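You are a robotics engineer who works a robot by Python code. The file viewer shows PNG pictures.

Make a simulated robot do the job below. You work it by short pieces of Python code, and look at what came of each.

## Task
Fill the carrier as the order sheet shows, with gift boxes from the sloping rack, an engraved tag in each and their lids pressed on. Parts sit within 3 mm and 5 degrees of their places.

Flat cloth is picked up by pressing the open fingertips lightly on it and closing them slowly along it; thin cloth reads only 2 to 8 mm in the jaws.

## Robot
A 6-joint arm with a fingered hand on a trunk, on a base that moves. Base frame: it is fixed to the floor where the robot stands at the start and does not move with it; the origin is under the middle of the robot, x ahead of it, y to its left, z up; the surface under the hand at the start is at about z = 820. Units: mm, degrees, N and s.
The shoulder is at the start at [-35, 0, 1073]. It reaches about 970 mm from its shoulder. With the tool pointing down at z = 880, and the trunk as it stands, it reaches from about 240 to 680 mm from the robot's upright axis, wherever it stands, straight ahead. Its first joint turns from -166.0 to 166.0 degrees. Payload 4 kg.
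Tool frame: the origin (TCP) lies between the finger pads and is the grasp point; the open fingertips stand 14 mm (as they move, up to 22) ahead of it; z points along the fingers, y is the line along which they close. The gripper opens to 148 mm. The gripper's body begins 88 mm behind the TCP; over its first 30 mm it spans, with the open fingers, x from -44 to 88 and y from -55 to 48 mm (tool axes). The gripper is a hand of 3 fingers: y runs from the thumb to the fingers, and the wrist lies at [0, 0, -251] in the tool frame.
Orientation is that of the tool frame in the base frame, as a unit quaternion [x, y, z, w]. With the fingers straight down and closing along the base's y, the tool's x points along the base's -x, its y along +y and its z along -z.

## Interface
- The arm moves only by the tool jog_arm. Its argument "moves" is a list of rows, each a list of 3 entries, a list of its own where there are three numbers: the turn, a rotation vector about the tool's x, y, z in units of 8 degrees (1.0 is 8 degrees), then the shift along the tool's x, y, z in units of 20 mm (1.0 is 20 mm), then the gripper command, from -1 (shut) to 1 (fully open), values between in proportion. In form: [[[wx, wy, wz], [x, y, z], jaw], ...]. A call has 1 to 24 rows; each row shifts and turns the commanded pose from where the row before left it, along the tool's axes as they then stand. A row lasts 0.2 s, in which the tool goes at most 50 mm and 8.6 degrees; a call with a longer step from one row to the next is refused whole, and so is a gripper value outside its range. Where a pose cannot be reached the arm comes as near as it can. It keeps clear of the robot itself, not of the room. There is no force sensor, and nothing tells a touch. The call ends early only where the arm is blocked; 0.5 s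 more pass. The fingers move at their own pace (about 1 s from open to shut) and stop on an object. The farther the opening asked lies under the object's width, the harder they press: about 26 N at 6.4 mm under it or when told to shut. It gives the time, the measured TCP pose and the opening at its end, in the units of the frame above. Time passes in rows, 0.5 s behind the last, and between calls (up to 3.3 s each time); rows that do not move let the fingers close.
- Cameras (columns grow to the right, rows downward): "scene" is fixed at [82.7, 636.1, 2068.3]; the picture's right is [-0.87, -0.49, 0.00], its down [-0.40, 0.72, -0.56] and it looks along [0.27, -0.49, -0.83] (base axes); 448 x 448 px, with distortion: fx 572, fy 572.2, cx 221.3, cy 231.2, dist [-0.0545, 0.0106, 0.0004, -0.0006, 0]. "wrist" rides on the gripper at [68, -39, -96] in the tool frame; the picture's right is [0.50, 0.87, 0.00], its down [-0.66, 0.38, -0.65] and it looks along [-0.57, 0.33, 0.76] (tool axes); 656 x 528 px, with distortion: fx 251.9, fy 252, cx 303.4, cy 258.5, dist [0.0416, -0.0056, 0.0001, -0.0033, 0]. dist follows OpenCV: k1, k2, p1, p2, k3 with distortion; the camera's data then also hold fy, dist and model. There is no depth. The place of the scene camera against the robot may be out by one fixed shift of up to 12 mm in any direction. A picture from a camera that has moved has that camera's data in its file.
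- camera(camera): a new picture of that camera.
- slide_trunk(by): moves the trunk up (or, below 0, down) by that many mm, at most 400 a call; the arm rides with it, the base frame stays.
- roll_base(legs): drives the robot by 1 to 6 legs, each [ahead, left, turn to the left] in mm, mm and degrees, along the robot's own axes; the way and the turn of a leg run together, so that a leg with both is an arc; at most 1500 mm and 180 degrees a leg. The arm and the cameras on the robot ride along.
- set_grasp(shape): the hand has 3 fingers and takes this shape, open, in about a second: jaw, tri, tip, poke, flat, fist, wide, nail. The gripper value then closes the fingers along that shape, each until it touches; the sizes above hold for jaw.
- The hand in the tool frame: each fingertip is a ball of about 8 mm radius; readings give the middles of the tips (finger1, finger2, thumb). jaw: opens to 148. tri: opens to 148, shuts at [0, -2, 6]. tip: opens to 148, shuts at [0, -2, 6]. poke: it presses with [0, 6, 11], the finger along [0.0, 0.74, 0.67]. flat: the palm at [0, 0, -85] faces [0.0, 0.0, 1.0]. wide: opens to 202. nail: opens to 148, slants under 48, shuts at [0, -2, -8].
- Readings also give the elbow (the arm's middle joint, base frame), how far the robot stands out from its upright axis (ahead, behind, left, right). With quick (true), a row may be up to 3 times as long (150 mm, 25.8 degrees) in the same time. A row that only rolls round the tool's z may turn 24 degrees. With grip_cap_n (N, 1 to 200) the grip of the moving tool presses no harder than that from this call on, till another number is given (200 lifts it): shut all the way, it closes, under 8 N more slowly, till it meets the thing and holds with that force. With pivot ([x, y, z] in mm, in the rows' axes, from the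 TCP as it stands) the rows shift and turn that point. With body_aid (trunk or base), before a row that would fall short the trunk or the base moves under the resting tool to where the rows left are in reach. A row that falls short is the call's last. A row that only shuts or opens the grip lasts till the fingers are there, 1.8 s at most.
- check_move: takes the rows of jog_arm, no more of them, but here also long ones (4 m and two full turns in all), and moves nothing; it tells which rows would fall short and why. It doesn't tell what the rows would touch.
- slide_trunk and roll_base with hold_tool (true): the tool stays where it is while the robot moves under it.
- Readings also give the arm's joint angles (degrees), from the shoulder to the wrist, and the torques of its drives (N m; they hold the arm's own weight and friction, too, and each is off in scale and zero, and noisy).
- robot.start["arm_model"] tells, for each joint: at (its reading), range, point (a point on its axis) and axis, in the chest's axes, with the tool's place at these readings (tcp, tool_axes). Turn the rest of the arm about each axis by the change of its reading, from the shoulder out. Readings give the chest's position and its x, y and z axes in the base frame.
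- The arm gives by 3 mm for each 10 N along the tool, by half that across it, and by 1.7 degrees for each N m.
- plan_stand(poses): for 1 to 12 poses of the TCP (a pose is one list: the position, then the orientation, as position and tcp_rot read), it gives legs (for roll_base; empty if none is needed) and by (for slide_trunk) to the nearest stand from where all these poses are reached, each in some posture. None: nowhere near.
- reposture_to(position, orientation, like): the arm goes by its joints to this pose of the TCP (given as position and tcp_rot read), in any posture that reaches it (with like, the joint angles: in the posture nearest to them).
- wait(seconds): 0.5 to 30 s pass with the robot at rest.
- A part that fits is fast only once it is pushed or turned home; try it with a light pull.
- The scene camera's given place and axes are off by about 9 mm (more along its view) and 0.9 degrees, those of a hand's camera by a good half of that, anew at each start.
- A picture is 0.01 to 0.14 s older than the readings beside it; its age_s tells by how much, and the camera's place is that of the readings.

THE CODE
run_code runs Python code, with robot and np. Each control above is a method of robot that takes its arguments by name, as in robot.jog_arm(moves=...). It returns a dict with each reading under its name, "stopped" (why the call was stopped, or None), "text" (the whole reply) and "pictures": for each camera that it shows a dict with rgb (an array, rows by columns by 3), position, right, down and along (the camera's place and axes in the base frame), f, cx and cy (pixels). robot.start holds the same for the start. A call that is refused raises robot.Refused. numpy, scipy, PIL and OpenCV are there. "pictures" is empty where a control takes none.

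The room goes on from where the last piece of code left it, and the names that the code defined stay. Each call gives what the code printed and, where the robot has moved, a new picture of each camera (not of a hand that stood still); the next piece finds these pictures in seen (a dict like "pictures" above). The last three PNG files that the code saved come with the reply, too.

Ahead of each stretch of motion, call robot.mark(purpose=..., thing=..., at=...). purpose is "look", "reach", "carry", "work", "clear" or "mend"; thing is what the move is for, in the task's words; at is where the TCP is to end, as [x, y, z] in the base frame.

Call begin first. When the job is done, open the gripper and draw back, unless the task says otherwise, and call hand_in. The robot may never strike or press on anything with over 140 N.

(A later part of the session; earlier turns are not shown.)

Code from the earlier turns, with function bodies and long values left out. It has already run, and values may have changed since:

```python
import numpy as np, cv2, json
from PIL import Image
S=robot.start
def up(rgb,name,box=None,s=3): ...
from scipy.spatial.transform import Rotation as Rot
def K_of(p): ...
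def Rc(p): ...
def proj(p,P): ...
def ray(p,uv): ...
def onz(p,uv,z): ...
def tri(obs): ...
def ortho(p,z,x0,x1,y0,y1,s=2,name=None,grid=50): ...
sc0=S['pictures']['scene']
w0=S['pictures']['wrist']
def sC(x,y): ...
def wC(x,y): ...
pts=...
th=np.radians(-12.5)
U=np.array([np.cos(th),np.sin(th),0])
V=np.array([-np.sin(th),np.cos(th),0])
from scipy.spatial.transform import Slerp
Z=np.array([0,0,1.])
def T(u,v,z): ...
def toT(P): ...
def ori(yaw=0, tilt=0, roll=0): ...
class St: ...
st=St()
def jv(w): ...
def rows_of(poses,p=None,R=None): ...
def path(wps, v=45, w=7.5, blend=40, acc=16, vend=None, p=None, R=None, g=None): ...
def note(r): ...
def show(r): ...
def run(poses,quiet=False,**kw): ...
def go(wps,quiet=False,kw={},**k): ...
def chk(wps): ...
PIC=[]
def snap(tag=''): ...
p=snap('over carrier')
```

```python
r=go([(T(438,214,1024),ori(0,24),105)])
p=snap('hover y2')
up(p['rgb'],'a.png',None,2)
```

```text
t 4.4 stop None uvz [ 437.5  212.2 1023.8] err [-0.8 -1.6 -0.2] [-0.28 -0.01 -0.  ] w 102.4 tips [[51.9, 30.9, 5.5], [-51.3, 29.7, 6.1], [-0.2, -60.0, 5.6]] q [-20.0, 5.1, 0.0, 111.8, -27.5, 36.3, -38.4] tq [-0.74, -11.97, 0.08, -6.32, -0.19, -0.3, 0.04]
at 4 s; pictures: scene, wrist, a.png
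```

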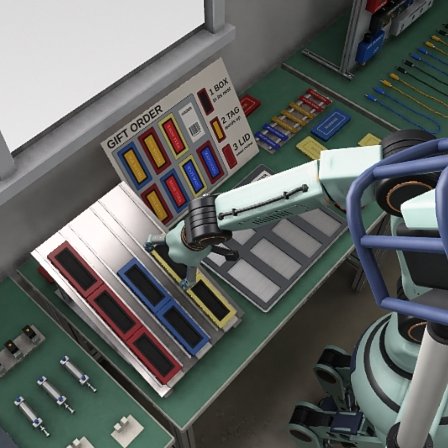

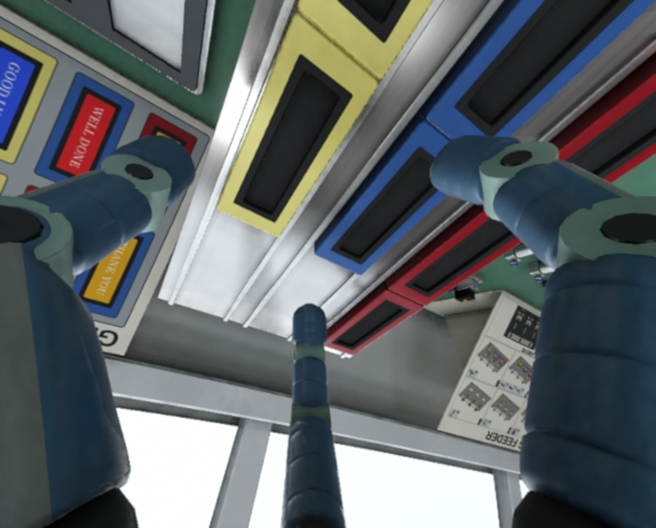

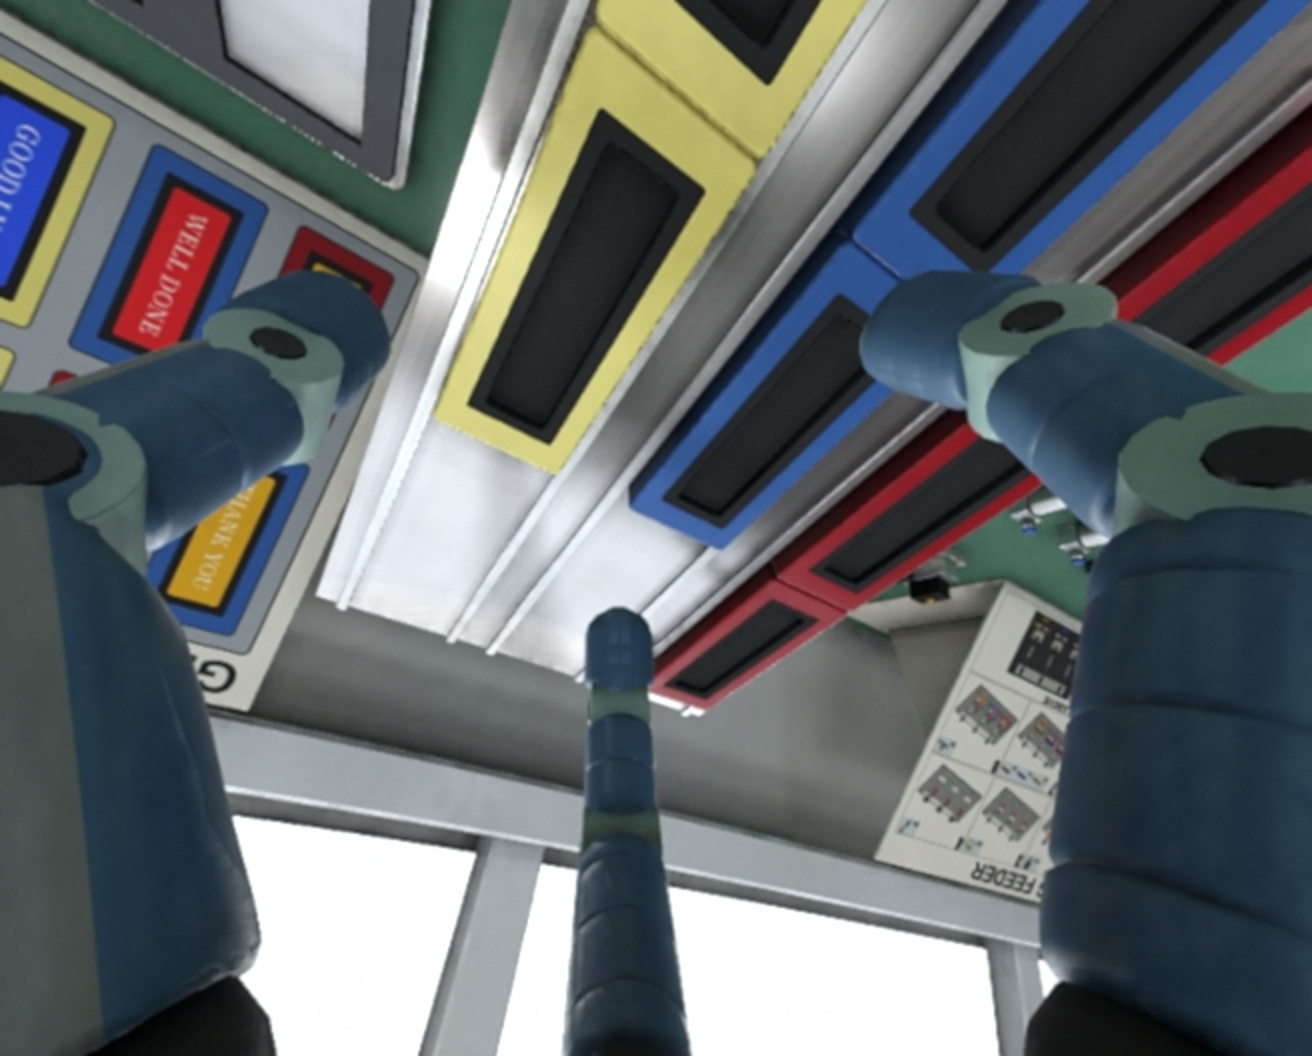

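```python
for p in PIC:
    print(p['tag'],p['tR'].inv().apply(p['position']-p['tp']).round(2),(p['tR'].inv()*Rot.from_matrix(Rc(p).T)).as_rotvec(degrees=True).round(2), 'vs cmd',p['cR'].inv().apply(p['position']-p['cp']).round(2),(p['cR'].inv()*Rot.from_matrix(Rc(p).T)).as_rotvec(degrees=True).round(2),p['age_s'])
def orthoP(p,O,A,B,a0,a1,b0,b1,s=4,name=None,grid=10,draw=None):
    # plane through O; A points up in the picture, B to the left
    xs=np.arange(a1,a0,-1/s); ys=np.arange(b1,b0,-1/s); X,Y=np.meshgrid(xs,ys,indexing='ij')
    P=O+X.reshape(-1,1)*A+Y.reshape(-1,1)*B; uv=proj(p,P).astype(np.float32)
    o=cv2.remap(p['rgb'],uv[:,0].reshape(X.shape),uv[:,1].reshape(X.shape),cv2.INTER_CUBIC)
    if grid:
        for x in np.arange(np.ceil(a0/grid)*grid,a1,grid):
            r=int(round((a1-x)*s)); o[r:r+1,::6]=(0,255,255); cv2.putText(o,str(int(x)),(2,r-2),0,0.35,(255,0,255),1)
        for y in np.arange(np.ceil(b0/grid)*grid,b1,grid):
            c=int(round((b1-y)*s)); o[::6,c:c+1]=(0,255,255); cv2.putText(o,str(int(y)),(c+2,12),0,0.35,(255,0,255),1)
    if name: Image.fromarray(o).save(name)
    return o
O0=np.zeros(3)
a=[orthoP(p,Z*830,U,V,240,600,-260,140,2,grid=20) for p in PIC[:2]]
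Image.fromarray(np.hstack(a)).save('a.png')
sl=np.radians(23.8); SA=U*np.cos(sl)+Z*np.sin(sl); SN=-U*np.sin(sl)+Z*np.cos(sl)
a=[orthoP(p,T(472.5,0,946),SA,V,-210,200,140,440,1.8,grid=20) for p in PIC[:3]]
Image.fromarray(np.hstack(a)).save('b.png')
```

```text
start [ 69.1  -40.41 -96.88] [-36.88 -21.46  57.22] vs cmd [ 69.1  -40.41 -96.88] [-36.88 -21.46  57.22] 0.028
over carrier [ 69.31 -40.99 -95.82] [-37.03 -21.46  57.15] vs cmd [ 68.49 -42.11 -98.29] [-36.76 -21.42  57.19] 0.031
hover y2 [ 66.53 -37.47 -96.78] [-36.98 -21.42  57.43] vs cmd [ 67.1  -38.94 -96.86] [-36.81 -21.57  57.25] 0.023
at 4 s; pictures: a.png, b.png
```

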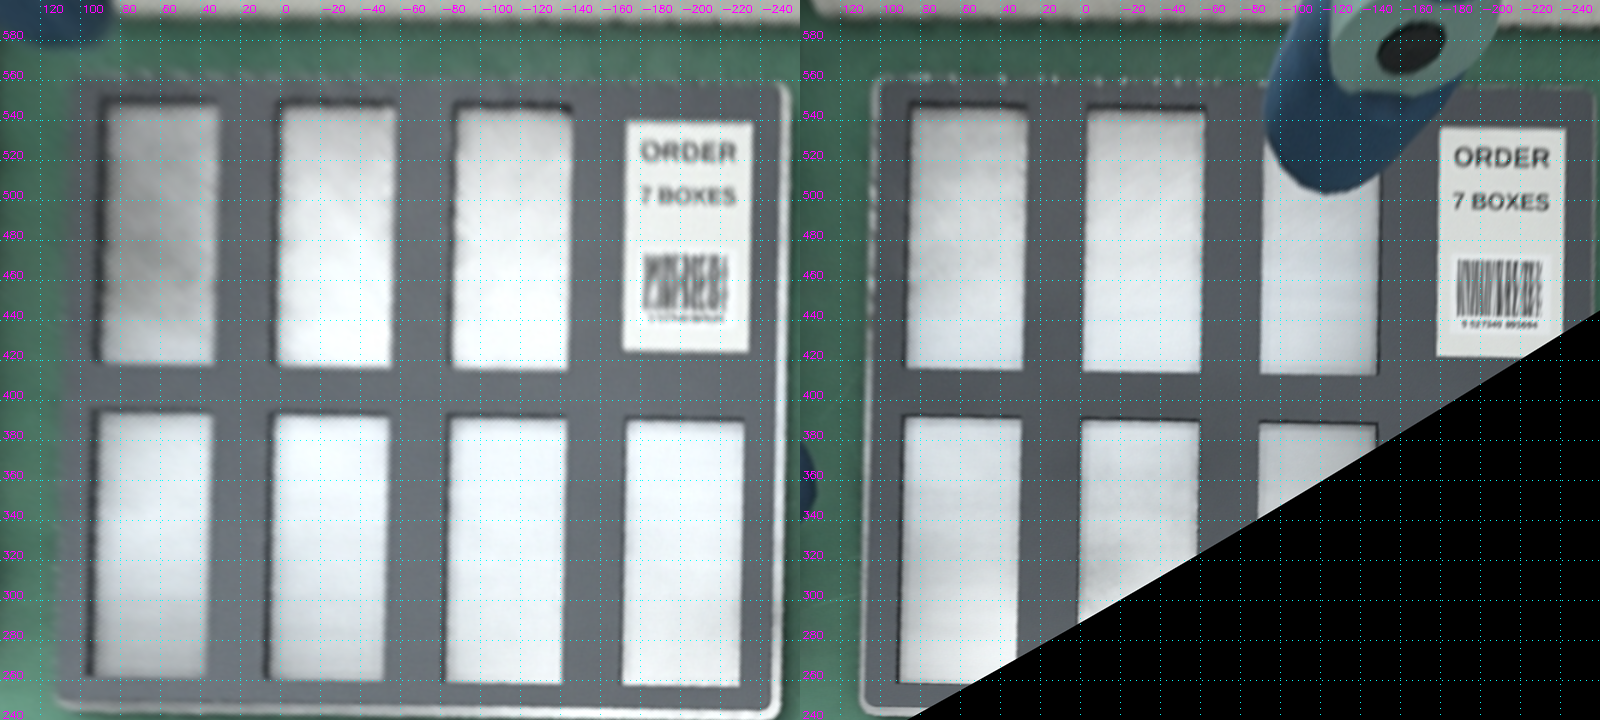

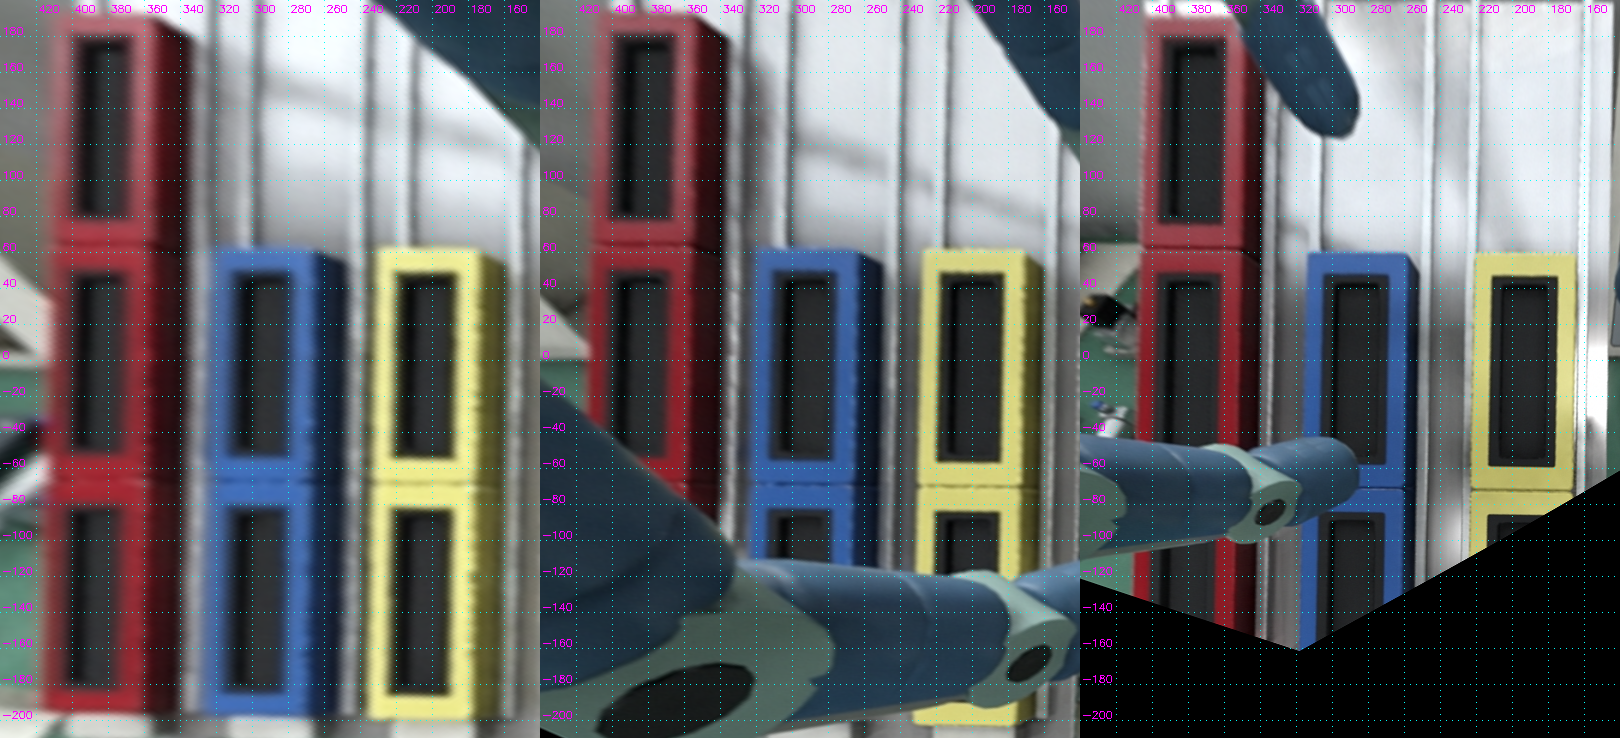

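```python
from scipy.optimize import least_squares
from scipy.ndimage import map_coordinates, gaussian_filter1d
M0t=np.array([68.,-39,-96]); M0R=Rot.from_rotvec([-36.93,-21.46,57.24],degrees=True)
def toolpose(p):
    # mean of the reading and the pose that the picture carries
    Rp=Rot.from_matrix(Rc(p).T)*M0R.inv(); tp=p['position']-Rp.apply(M0t)
    return (tp+p['tp'])/2, Rot.concatenate([Rp,p['tR']]).mean()
MOUNT=np.zeros(6)
def cam(p,m=None,d=None):
    m=MOUNT if m is None else m; d=p.get('d',np.zeros(6)) if d is None else d
    if 'T0' not in p: p['T0']=toolpose(p)
    t,R=p['T0']; t=t+d[:3]; R=Rot.from_rotvec(d[3:],degrees=True)*R
    C=(R*Rot.from_rotvec(m[3:],degrees=True)*M0R).as_matrix()
    q=dict(p); q.update(position=t+R.apply(M0t+m[:3]),right=C[:,0],down=C[:,1],along=C[:,2],t=t,R=R); return q
def fingermask(p,rad=14):
    q=cam(p); m=np.zeros(p['rgb'].shape[:2],np.uint8)
    for tip in p['tips']:
        dr=np.array([tip[0],tip[1],0.]); r=np.linalg.norm(dr); dr/=r
        kn=[tip,dr*(r+8+max(0,82-r)*0.12)+[0,0,-22],dr*(r*0.55+38)+[0,0,-52],dr*(r*0.3+45)+[0,0,-80]]
        for a,b in zip(kn[:-1],kn[1:]):
            for t in np.linspace(0,1,12):
                X=q['t']+q['R'].apply(np.array(a)*(1-t)+np.array(b)*t); c=(X-q['position'])@q['along']
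                uv=proj(q,X)[0]
                if uv[0]>-1000: cv2.circle(m,(int(uv[0]),int(uv[1])),int(rad*q['f']/max(c,20)*1.1),1,-1)
    return m
def rect(c,A,B,L,W):
    k=[c+A*L/2+B*W/2,c+A*L/2-B*W/2,c-A*L/2-B*W/2,c-A*L/2+B*W/2]
    return [(k[0],k[1],A),(k[1],k[2],-B),(k[2],k[3],-A),(k[3],k[0],B)]   # ends and outward normal
def find_edge(q,a,b,out,fn,w=5,n=None,mask=None,thr=6,trim=0.1):
    # fn(rgb)->scalar that is higher inside; returns sub-pixel points
    e=proj(q,[a,b]); 
    n=n or int(np.clip(np.linalg.norm(b-a)/4,6,24)); t=np.linspace(trim,1-trim,n)[:,None]; P=a*(1-t)+b*t
    uv=proj(q,P); tg=proj(q,P+(b-a)*0.005)-uv; tg/=np.linalg.norm(tg,axis=1)[:,None]+1e-9; nr=np.c_[-tg[:,1],tg[:,0]]
    nr*=np.sign(np.sum(nr*(proj(q,P+out*0.5)-uv),1))[:,None]
    H,Wd=q['rgb'].shape[:2]; ok=(uv[:,0]>w+3)&(uv[:,0]<Wd-w-4)&(uv[:,1]>w+3)&(uv[:,1]<H-w-4); res=[]
    s=np.arange(-w-2,w+2.01,0.25); img=q['rgb']
    for i in np.where(ok)[0]:
        if mask is not None and mask[int(uv[i,1]),int(uv[i,0])]: continue
        G=uv[i]+s[:,None,None]*nr[i]+np.array([-1,0,1.])[None,:,None]*tg[i]
        pr=cv2.remap(img,G[...,0].astype(np.float32),G[...,1].astype(np.float32),cv2.INTER_LINEAR).astype(float).mean(1)
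        d=-gaussian_filter1d(fn(pr),3,order=1)*4; j=8+np.argmax(d[8:-8])
        if d[j]<thr or j in(8,len(d)-9): continue
        off=0.5*(d[j-1]-d[j+1])/(d[j-1]-2*d[j]+d[j+1]-1e-9); res.append(uv[i]+nr[i]*(s[j]+off*0.25))
    return np.array(res).reshape(-1,2)
def normpts(p,uv): return np.c_[cv2.undistortPointsIter(np.array(uv,float)[:,None,:],K_of(p),np.array(p['dist'],float),None,None,(3,50,1e-9))[:,0,:],np.ones(len(uv))]
def lineres(q,a,b,npts):
    C=np.array([q['right'],q['down'],q['along']]); l=np.cross(C@(a-q['position']),C@(b-q['position'])); return npts@l/np.hypot(l[0],l[1])*q['f']
lum=lambda x:x.mean(-1); dark=lambda x:-x.max(-1)
COL={'r':lambda x:x[...,0]-(x[...,1]+x[...,2])/2,'b':lambda x:x[...,2]-x[...,0],'y':lambda x:(x[...,0]+x[...,1])/2-x[...,2]}
def axes(yaw): a=np.radians(yaw); return U*np.cos(a)+V*np.sin(a),-U*np.sin(a)+V*np.cos(a)
PAR=dict(cu=403.,cv=-72.,cyaw=-0.8,cz=830.,cdep=4.,pu=156.,pv=88.,nL=134.,nW=60.,lu=78.,lv=-132.,lL=115.,lW=62.,
         ru=470.,rz=945.,rs=23.8,ryaw=-0.8,iL=106.,iW=36.,bL=130.,bW=56.)
RB={'y1':(-136,199),'y2':(-5,199),'b1':(-136,289),'b2':(-5,289),'r1':(-134,380),'r2':(-3,380),'r3':(127,380)}
for k,(a,b) in RB.items(): PAR[k+'a']=a+2.5; PAR[k+'b']=b
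def nest(P,row,col):
    A,B=axes(P['cyaw']); return T(P['cu'],P['cv'],P['cz'])+A*P['pu']*(0.5 if row=='F' else -0.5)+B*P['pv']*(1.5-col)
def rackax(P):
    A,B=axes(P['ryaw']); s=np.radians(P['rs']); return A*np.cos(s)+Z*np.sin(s),B,-A*np.sin(s)+Z*np.cos(s)
def rackbox(P,k):
    A,B,N=rackax(P); return T(P['ru'],290,P['rz'])+A*P[k+'a']+B*(P[k+'b']-290)
NESTS=['F0','F1','F2','N0','N1','N2','N3']
def feat(P,name,cp):
    if name in NESTS:
        A,B=axes(P['cyaw']); E=rect(nest(P,name[0],int(name[1])),A,B,P['nL'],P['nW'])
        return [((a-Z*P['cdep'],b-Z*P['cdep'],o) if (cp-a)@o<0 else (a,b,o)) for a,b,o in E],lum
    if name=='label':
        A,B=axes(P['cyaw']); return rect(T(P['cu'],P['cv'],P['cz'])+A*P['lu']+B*P['lv'],A,B,P['lL'],P['lW']),lum
    if name[0]=='i':
        A,B,N=rackax(P); return rect(rackbox(P,name[1:]),A,B,P['iL'],P['iW']),dark
def collect(pics,w,P=None):
    P=P or PAR; O=[]
    for i,names in pics.items():
        p=PIC[i]; q=cam(p); m=fingermask(p)
        for nm in names:
            E,fn=feat(P,nm,q['position'])
            for j,(a,b,o) in enumerate(E):
                uv=find_edge(q,a,b,o,fn,w,mask=m)
                if len(uv)>=3: O.append((i,nm,j,normpts(p,uv),uv))
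    return O
def bundle(O,keys,fitmount=True,sig=0.5,extra=None):
    global MOUNT
    ids=sorted({o[0] for o in O}); x0=np.r_[MOUNT,[PAR[k] for k in keys],np.concatenate([PIC[i].get('d',np.zeros(6)) for i in ids])]; nk=len(keys); mf=MOUNT.copy()
    def f(x,raw=False):
        P=dict(PAR); P.update(zip(keys,x[6:6+nk])); D=x[6+nk:].reshape(-1,6); Q={i:cam(PIC[i],x[:6],D[n]) for n,i in enumerate(ids)}; r=[]; ch={}
        for i,nm,j,npt,_ in O:
            if (i,nm) not in ch: ch[i,nm]=feat(P,nm,Q[i]['position'])[0]
            a,b,_=ch[i,nm][j]; r.append(lineres(Q[i],a,b,npt))
        if raw: return r
        r=[np.sign(e)*np.sqrt(np.log1p((e/sig)**2))*np.sqrt(3/len(e)) for e in r]
        pm=x[:6]/np.array([3,3,3,.35,.35,.35]) if fitmount else (x[:6]-mf)*1e3
        return np.concatenate(r+[pm,(D/np.array([.7,.7,.7,.1,.1,.1])).ravel(),(x[6:6+nk]-x0[6:6+nk])/30]+([extra(x[:6])] if extra else []))
    s=least_squares(f,x0,max_nfev=40); x=s.x; MOUNT=x[:6].copy(); PAR.update(zip(keys,map(float,x[6:6+nk])))
    for n,i in enumerate(ids): PIC[i]['d']=x[6+nk:].reshape(-1,6)[n].copy()
    sd=np.sqrt(np.diag(np.linalg.pinv(s.jac.T@s.jac))); e=np.concatenate(f(x,True))
    print('med res',np.median(abs(e)).round(2),'n',len(e),'mount',MOUNT.round(2),'sd',sd[:6].round(2)); return dict(zip(keys,sd[6:6+nk]))
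def draw(i,names,O=None,s=2,P=None):
    p=PIC[i]; q=cam(p); im=cv2.resize(p['rgb'],None,fx=s,fy=s,interpolation=cv2.INTER_CUBIC)
    for nm in names:
        for a,b,o in (feat(P or PAR,nm,q['position'])[0] if isinstance(nm,str) else nm):
            uv=proj(q,np.linspace(a,b,12)); uv=uv[uv[:,0]>-1000]
            if len(uv)>1: cv2.polylines(im,[(((uv+0.5)*s-0.5)*16).astype(np.int32)],False,(0,255,0),1,cv2.LINE_AA,4)
    for o in O or []:
        if o[0]==i:
            for uv in o[4]: cv2.circle(im,tuple(((uv+0.5)*s-0.5).round().astype(int).tolist()),1,(255,0,255),-1)
    return im
allb=['i'+k for k in RB]
VIEWS={0:NESTS+['label']+allb,1:NESTS+['label']+allb,2:['F0']+allb}
keys=[k for k in PAR if k not in('ru','bL','bW')]
for w in (6,4,2.5):
    O=collect(VIEWS,w); sd=bundle(O,keys,sig=0.5 if w<5 else 1.5)
print({k:(round(PAR[k],2),round(sd[k],2)) for k in keys}); print([PIC[i]['d'].round(2) for i in range(3)])
for i,n in enumerate('abc'): Image.fromarray(draw(i,VIEWS[i],O)).save(n+'.png')
```

```text
med res 0.22 n 1929 mount [-1.96  1.02  2.04  0.14 -0.09 -0.19] sd [2.54 2.74 2.7  0.17 0.22 0.19]
med res 0.12 n 1953 mount [-4.56  1.07  3.37 -0.11 -0.38 -0.06] sd [2.27 2.69 2.62 0.11 0.12 0.17]
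med res 0.13 n 2006 mount [-4.82  0.98  3.54 -0.14 -0.38 -0.05] sd [2.25 2.69 2.61 0.1  0.12 0.17]
{'cu': (405.68, np.float64(2.18)), 'cv': (-70.72, np.float64(2.65)), 'cyaw': (-0.92, np.float64(0.17)), 'cz': (837.75, np.float64(3.12)), 'cdep': (4.2, np.float64(0.55)), 'pu': (152.28, np.float64(0.51)), 'pv': (86.25, np.float64(0.28)), 'nL': (129.71, np.float64(0.49)), 'nW': (57.46, np.float64(0.28)), 'lu': (76.83, np.float64(0.43)), 'lv': (-129.48, np.float64(0.47)), 'lL': (111.1, np.float64(0.61)), 'lW': (60.76, np.float64(0.41)), 'rz': (950.84, np.float64(3.22)), 'rs': (23.69, np.float64(0.18)), 'ryaw': (-0.9, np.float64(0.28)), 'iL': (101.47, np.float64(0.35)), 'iW': (35.25, np.float64(0.22)), 'y1a': (-127.76, np.float64(2.62)), 'y1b': (193.01, np.float64(2.92)), 'y2a': (-0.96, np.float64(2.59)), 'y2b': (193.6, np.float64(2.75)), 'b1a': (-127.8, np.float64(2.59)), 'b1b': (283.25, np.float64(2.88)), 'b2a': (-0.8, np.float64(2.61)), 'b2b': (283.49, np.float64(2.87)), 'r1a': (-128.13, np.float64(2.7)), 'r1b': (372.98, np.float64(3.09)), 'r2a': (-0.85, np.float64(2.65)), 'r2b': (373.56, np.float64(3.08)), 'r3a': (126.72, np.float64(2.7)), 'r3b': (374.09, np.float64(3.11))}
[array([-0.27, -0.21, -0.29, -0.04,  0.03,  0.02]), array([ 0.03,  0.37, -0.94, -0.01, -0.02,  0.07]), array([ 0.24, -0.16,  1.23,  0.06, -0.05, -0.05])]
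at 4 s; pictures: a.png, b.png, c.png
```

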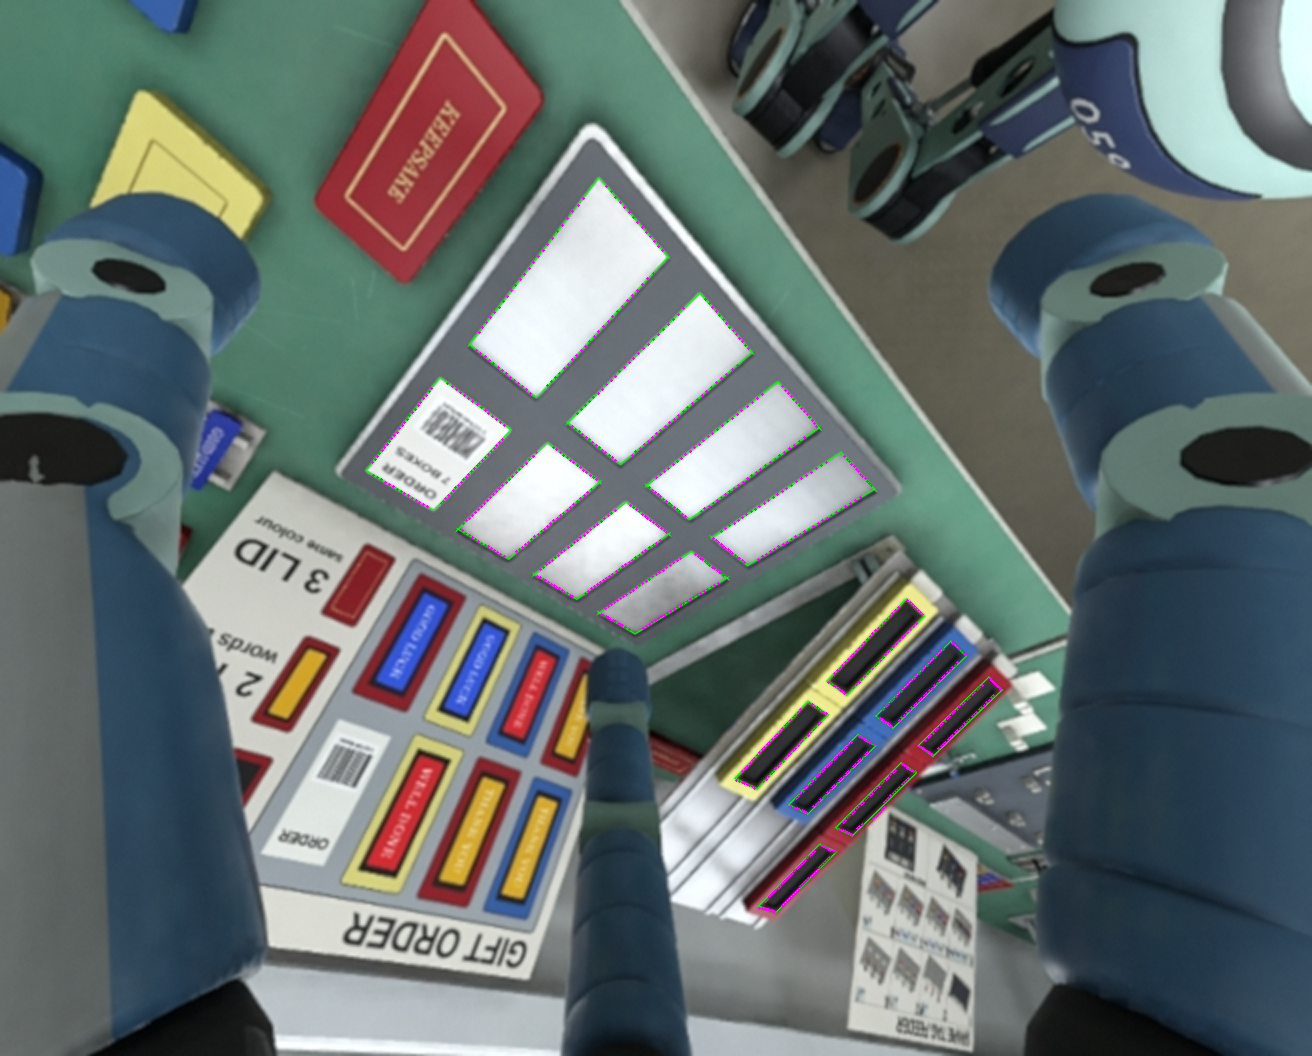

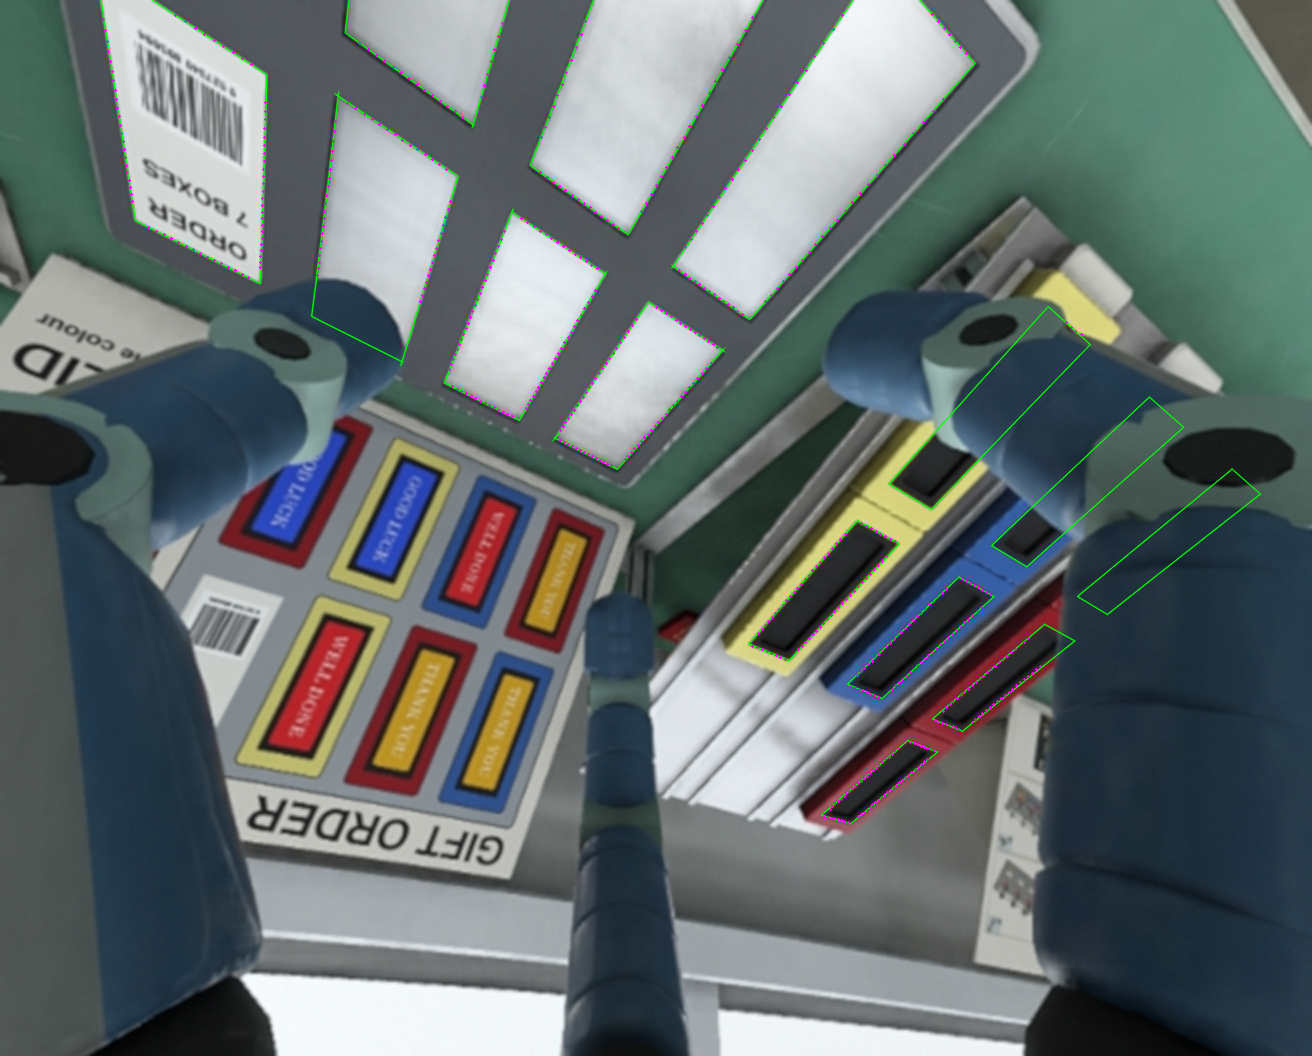

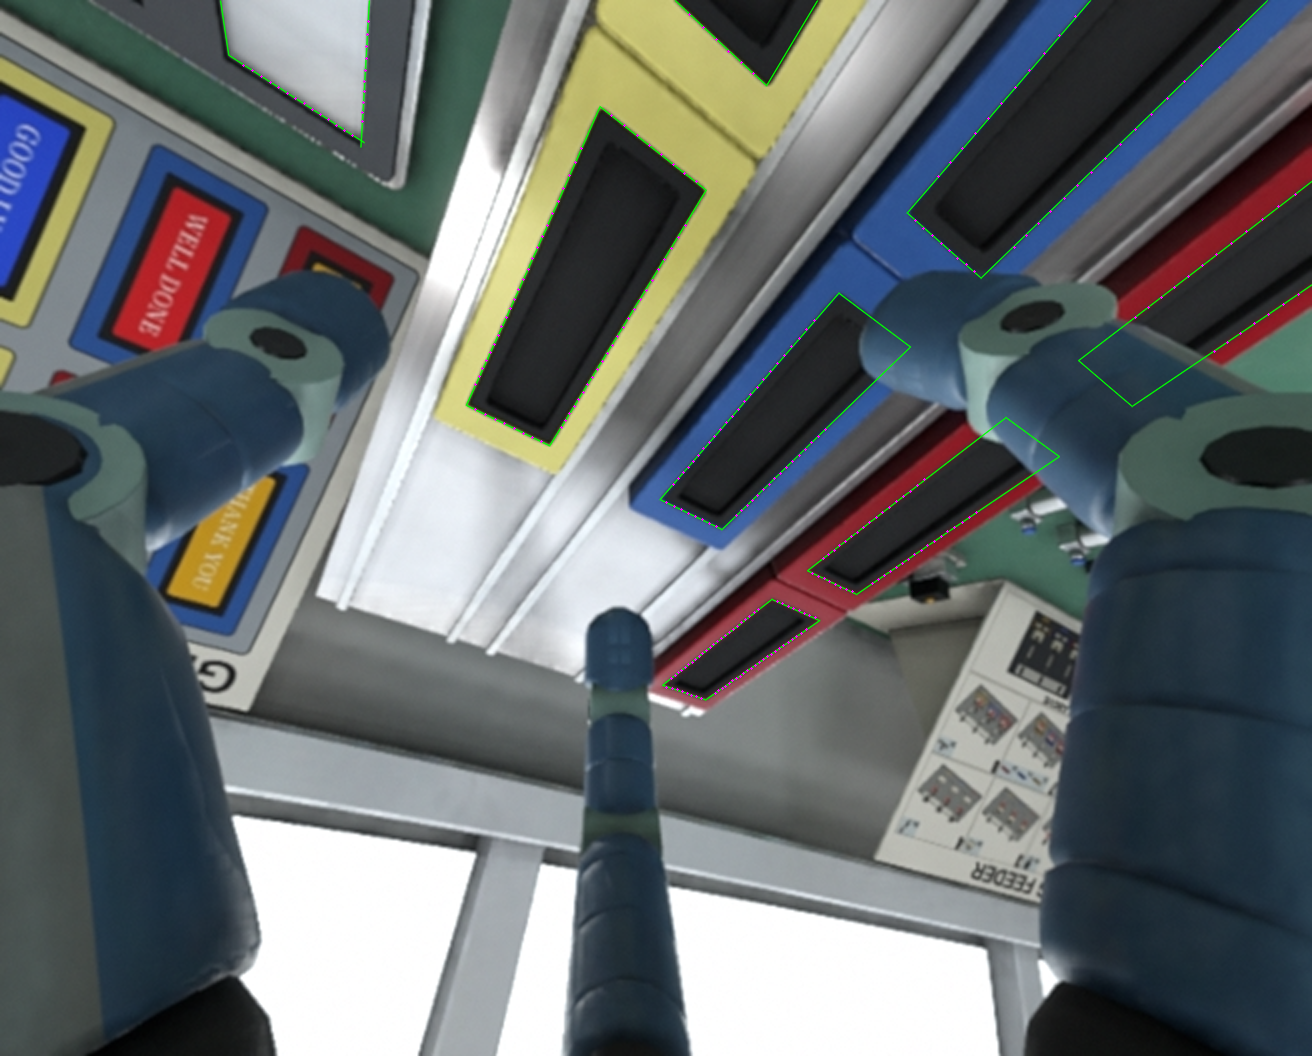

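```python
def tipcrop(p,k,s=6,h=40,rad=8):
    q=cam(p); X=q['t']+q['R'].apply(p['tips'][k]); c=proj(q,X)[0].round().astype(int)
    pad=cv2.copyMakeBorder(p['rgb'],100,100,100,100,cv2.BORDER_CONSTANT)
    im=cv2.resize(pad[c[1]-h+100:c[1]+h+100,c[0]-h+100:c[0]+h+100],None,fx=s,fy=s,interpolation=cv2.INTER_CUBIC)
    d=X-q['position']; D=np.linalg.norm(d); d/=D; e1=np.cross(d,[0,0,1]); e1/=np.linalg.norm(e1); e2=np.cross(d,e1)
    a=np.linspace(0,2*np.pi,40)[:,None]; uv=proj(q,X+rad*(np.cos(a)*e1+np.sin(a)*e2))
    for u in uv: cv2.circle(im,tuple(((u-c+h+0.5)*s).astype(int).tolist()),1,(255,255,0),-1)
    return im
Image.fromarray(np.vstack([np.hstack([tipcrop(p,k,5) for k in range(3)]) for p in PIC[:3]])).save('a.png')
```

```text
at 4 s; pictures: a.png
```

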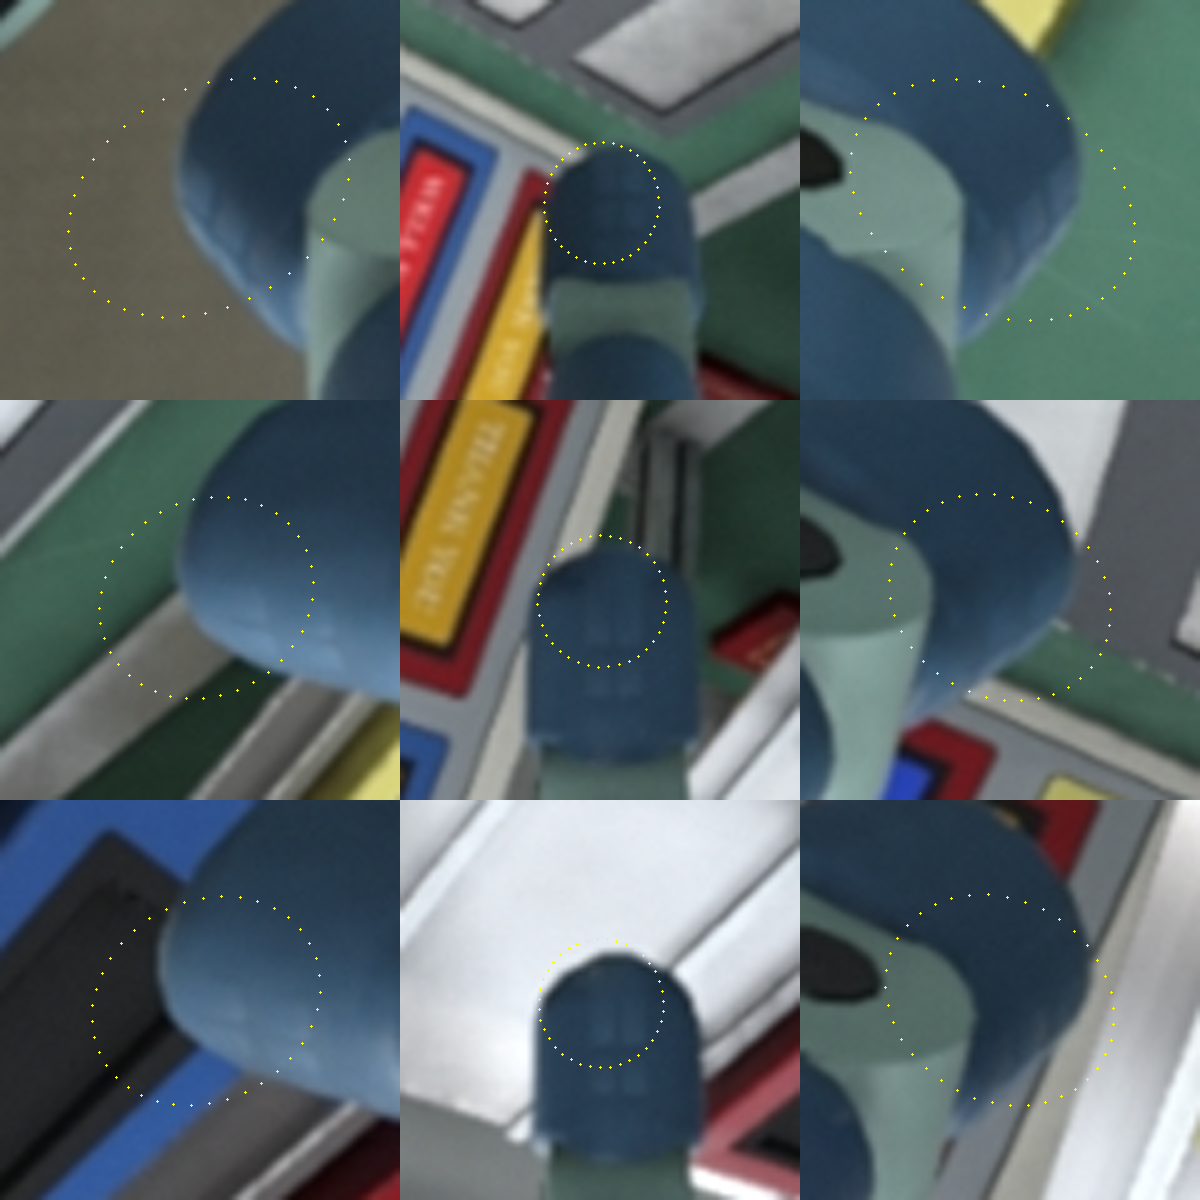

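```python
A,B,N=rackax(PAR); c=rackbox(PAR,'y2')
a=[orthoP(cam(PIC[i]),c-B*27.5,N,A,-50,20,-100,130,5,grid=10) for i in (0,1)]
a.append(orthoP(cam(PIC[2]),rackbox(PAR,'b2')-B*27.5,N,A,-50,20,-100,130,5,grid=10))
Image.fromarray(np.vstack(a)).save('a.png')
orthoP(cam(PIC[2]),c,A,B,-90,90,-60,130,6,'b.png')
a=[orthoP(cam(PIC[i]),c-N*22,A,B,60,260,-60,150,2.5,grid=10) for i in (0,1,2)]
Image.fromarray(np.hstack(a)).save('c.png')
```

```text
at 4 s; pictures: a.png, b.png, c.png
```

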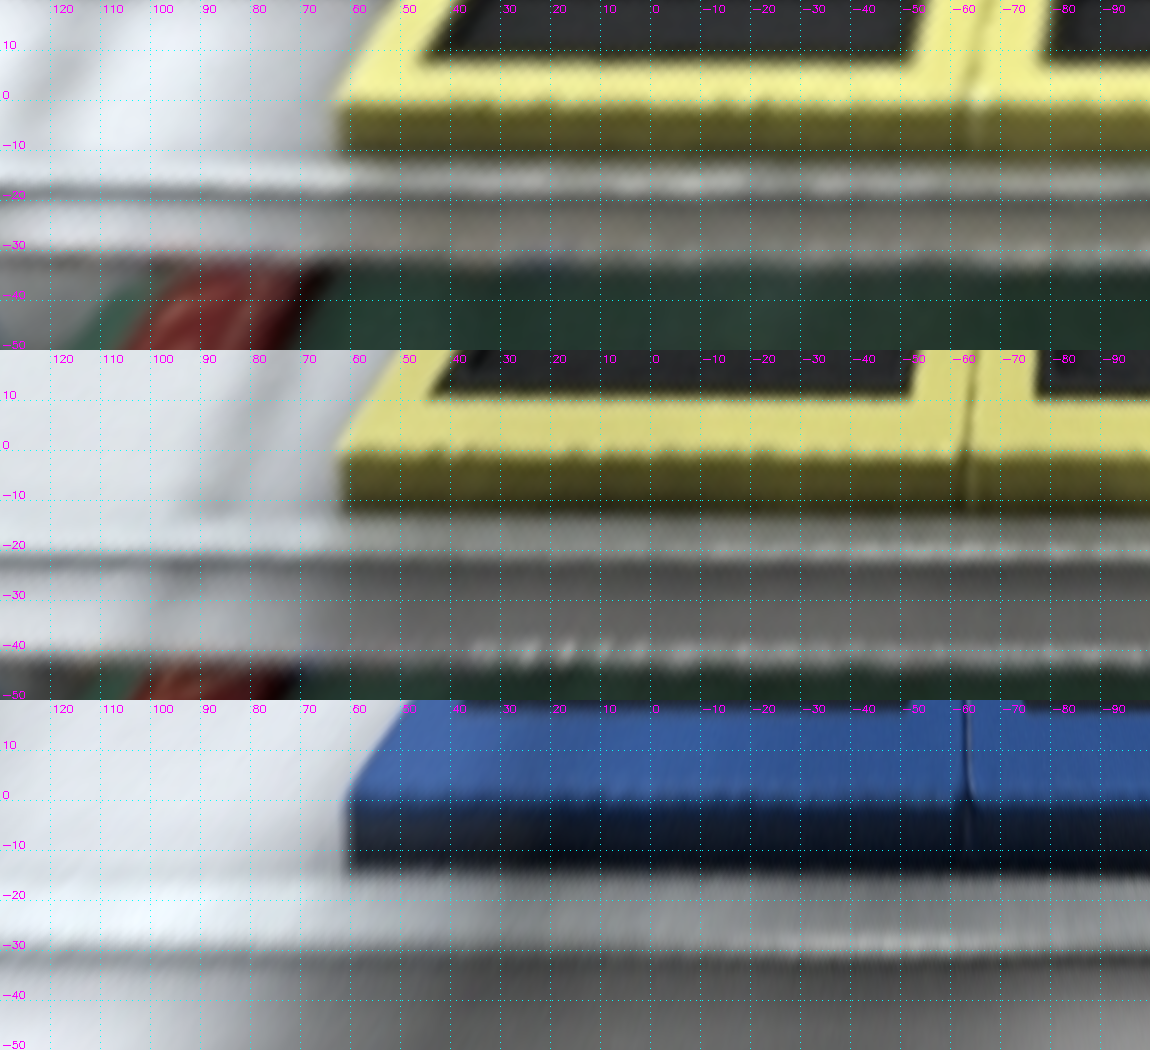

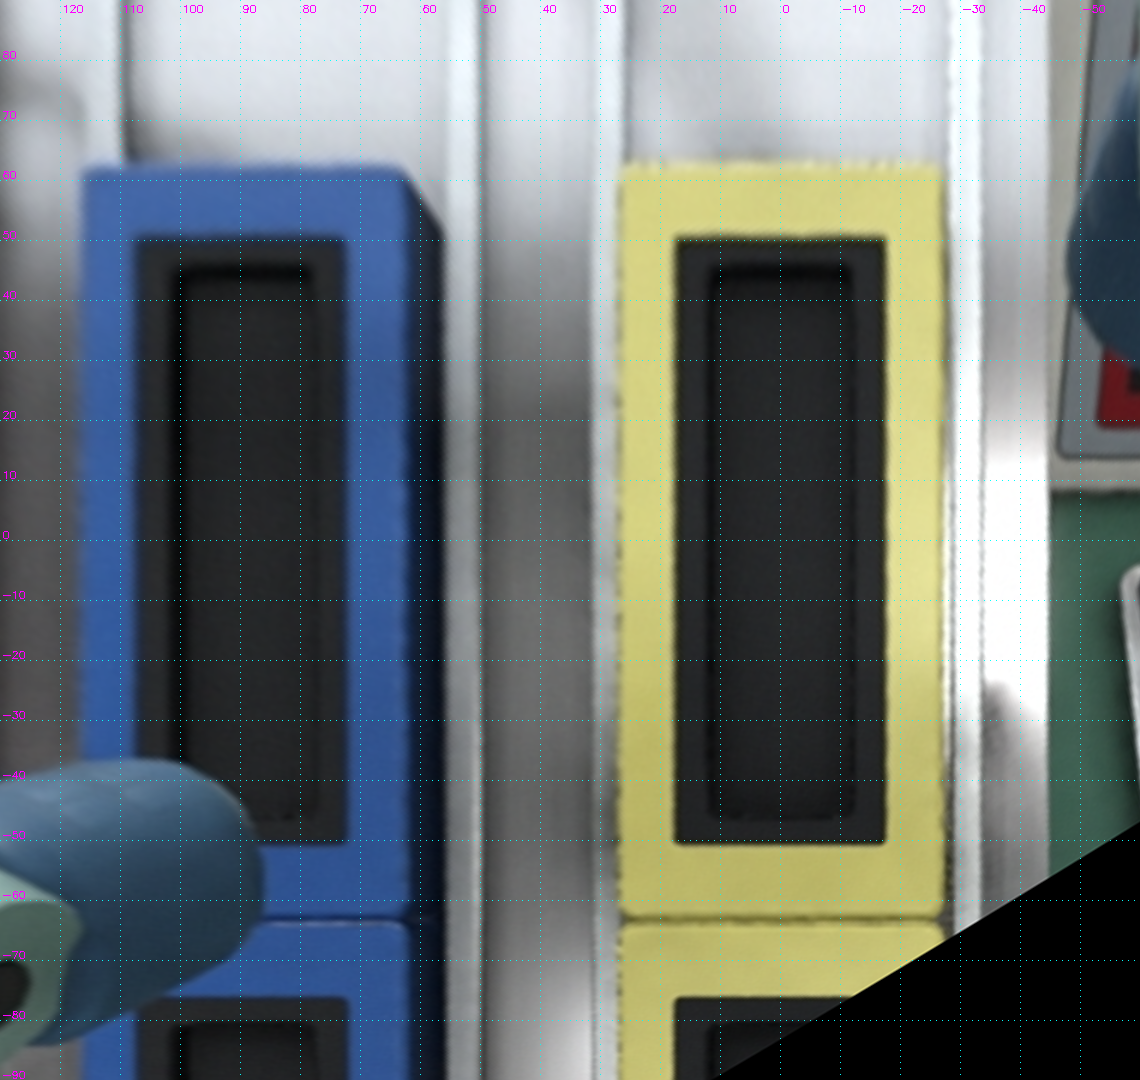

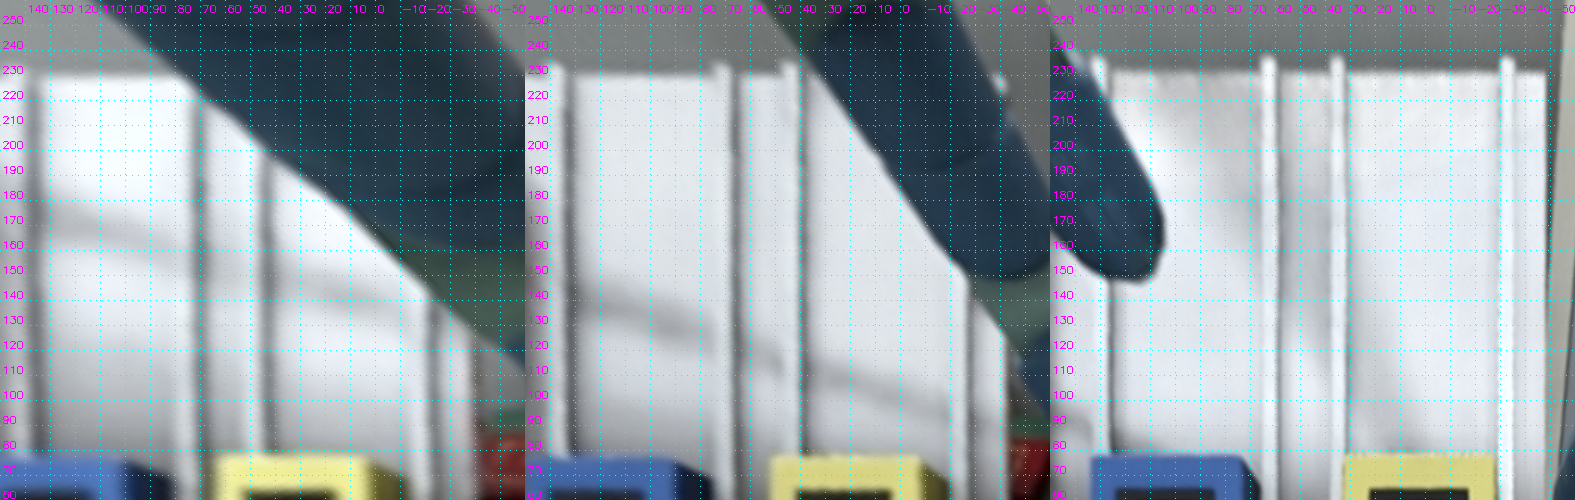

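```python
def cr(p,x,y,hw,hh,s):
    im=cv2.resize(p['rgb'][y-hh:y+hh,x-hw:x+hw],None,fx=s,fy=s,interpolation=cv2.INTER_CUBIC)
    for gx in range((x-hw+9)//10*10,x+hw,10):
        c=int((gx-x+hw+0.5)*s); im[::8,c]=(255,255,0); cv2.putText(im,str(gx),(c+1,10),0,0.33,(255,255,255),1)
    for gy in range((y-hh+9)//10*10,y+hh,10):
        c=int((gy-y+hh+0.5)*s); im[c,::8]=(255,255,0); cv2.putText(im,str(gy),(1,c-1),0,0.33,(255,255,255),1)
    return im
Image.fromarray(np.vstack([np.hstack([cr(PIC[0],72,140,70,50,5),cr(PIC[0],555,140,70,50,5)]),np.hstack([cr(PIC[1],145,180,70,50,5),cr(PIC[1],475,180,70,50,5)]),np.hstack([cr(PIC[2],140,180,70,50,5),cr(PIC[2],490,175,70,50,5)])])).save('a.png')
Image.fromarray(np.hstack([cr(PIC[i],310,370,35,85,6) for i in range(3)])).save('b.png')
```

```text
at 4 s; pictures: a.png, b.png
```

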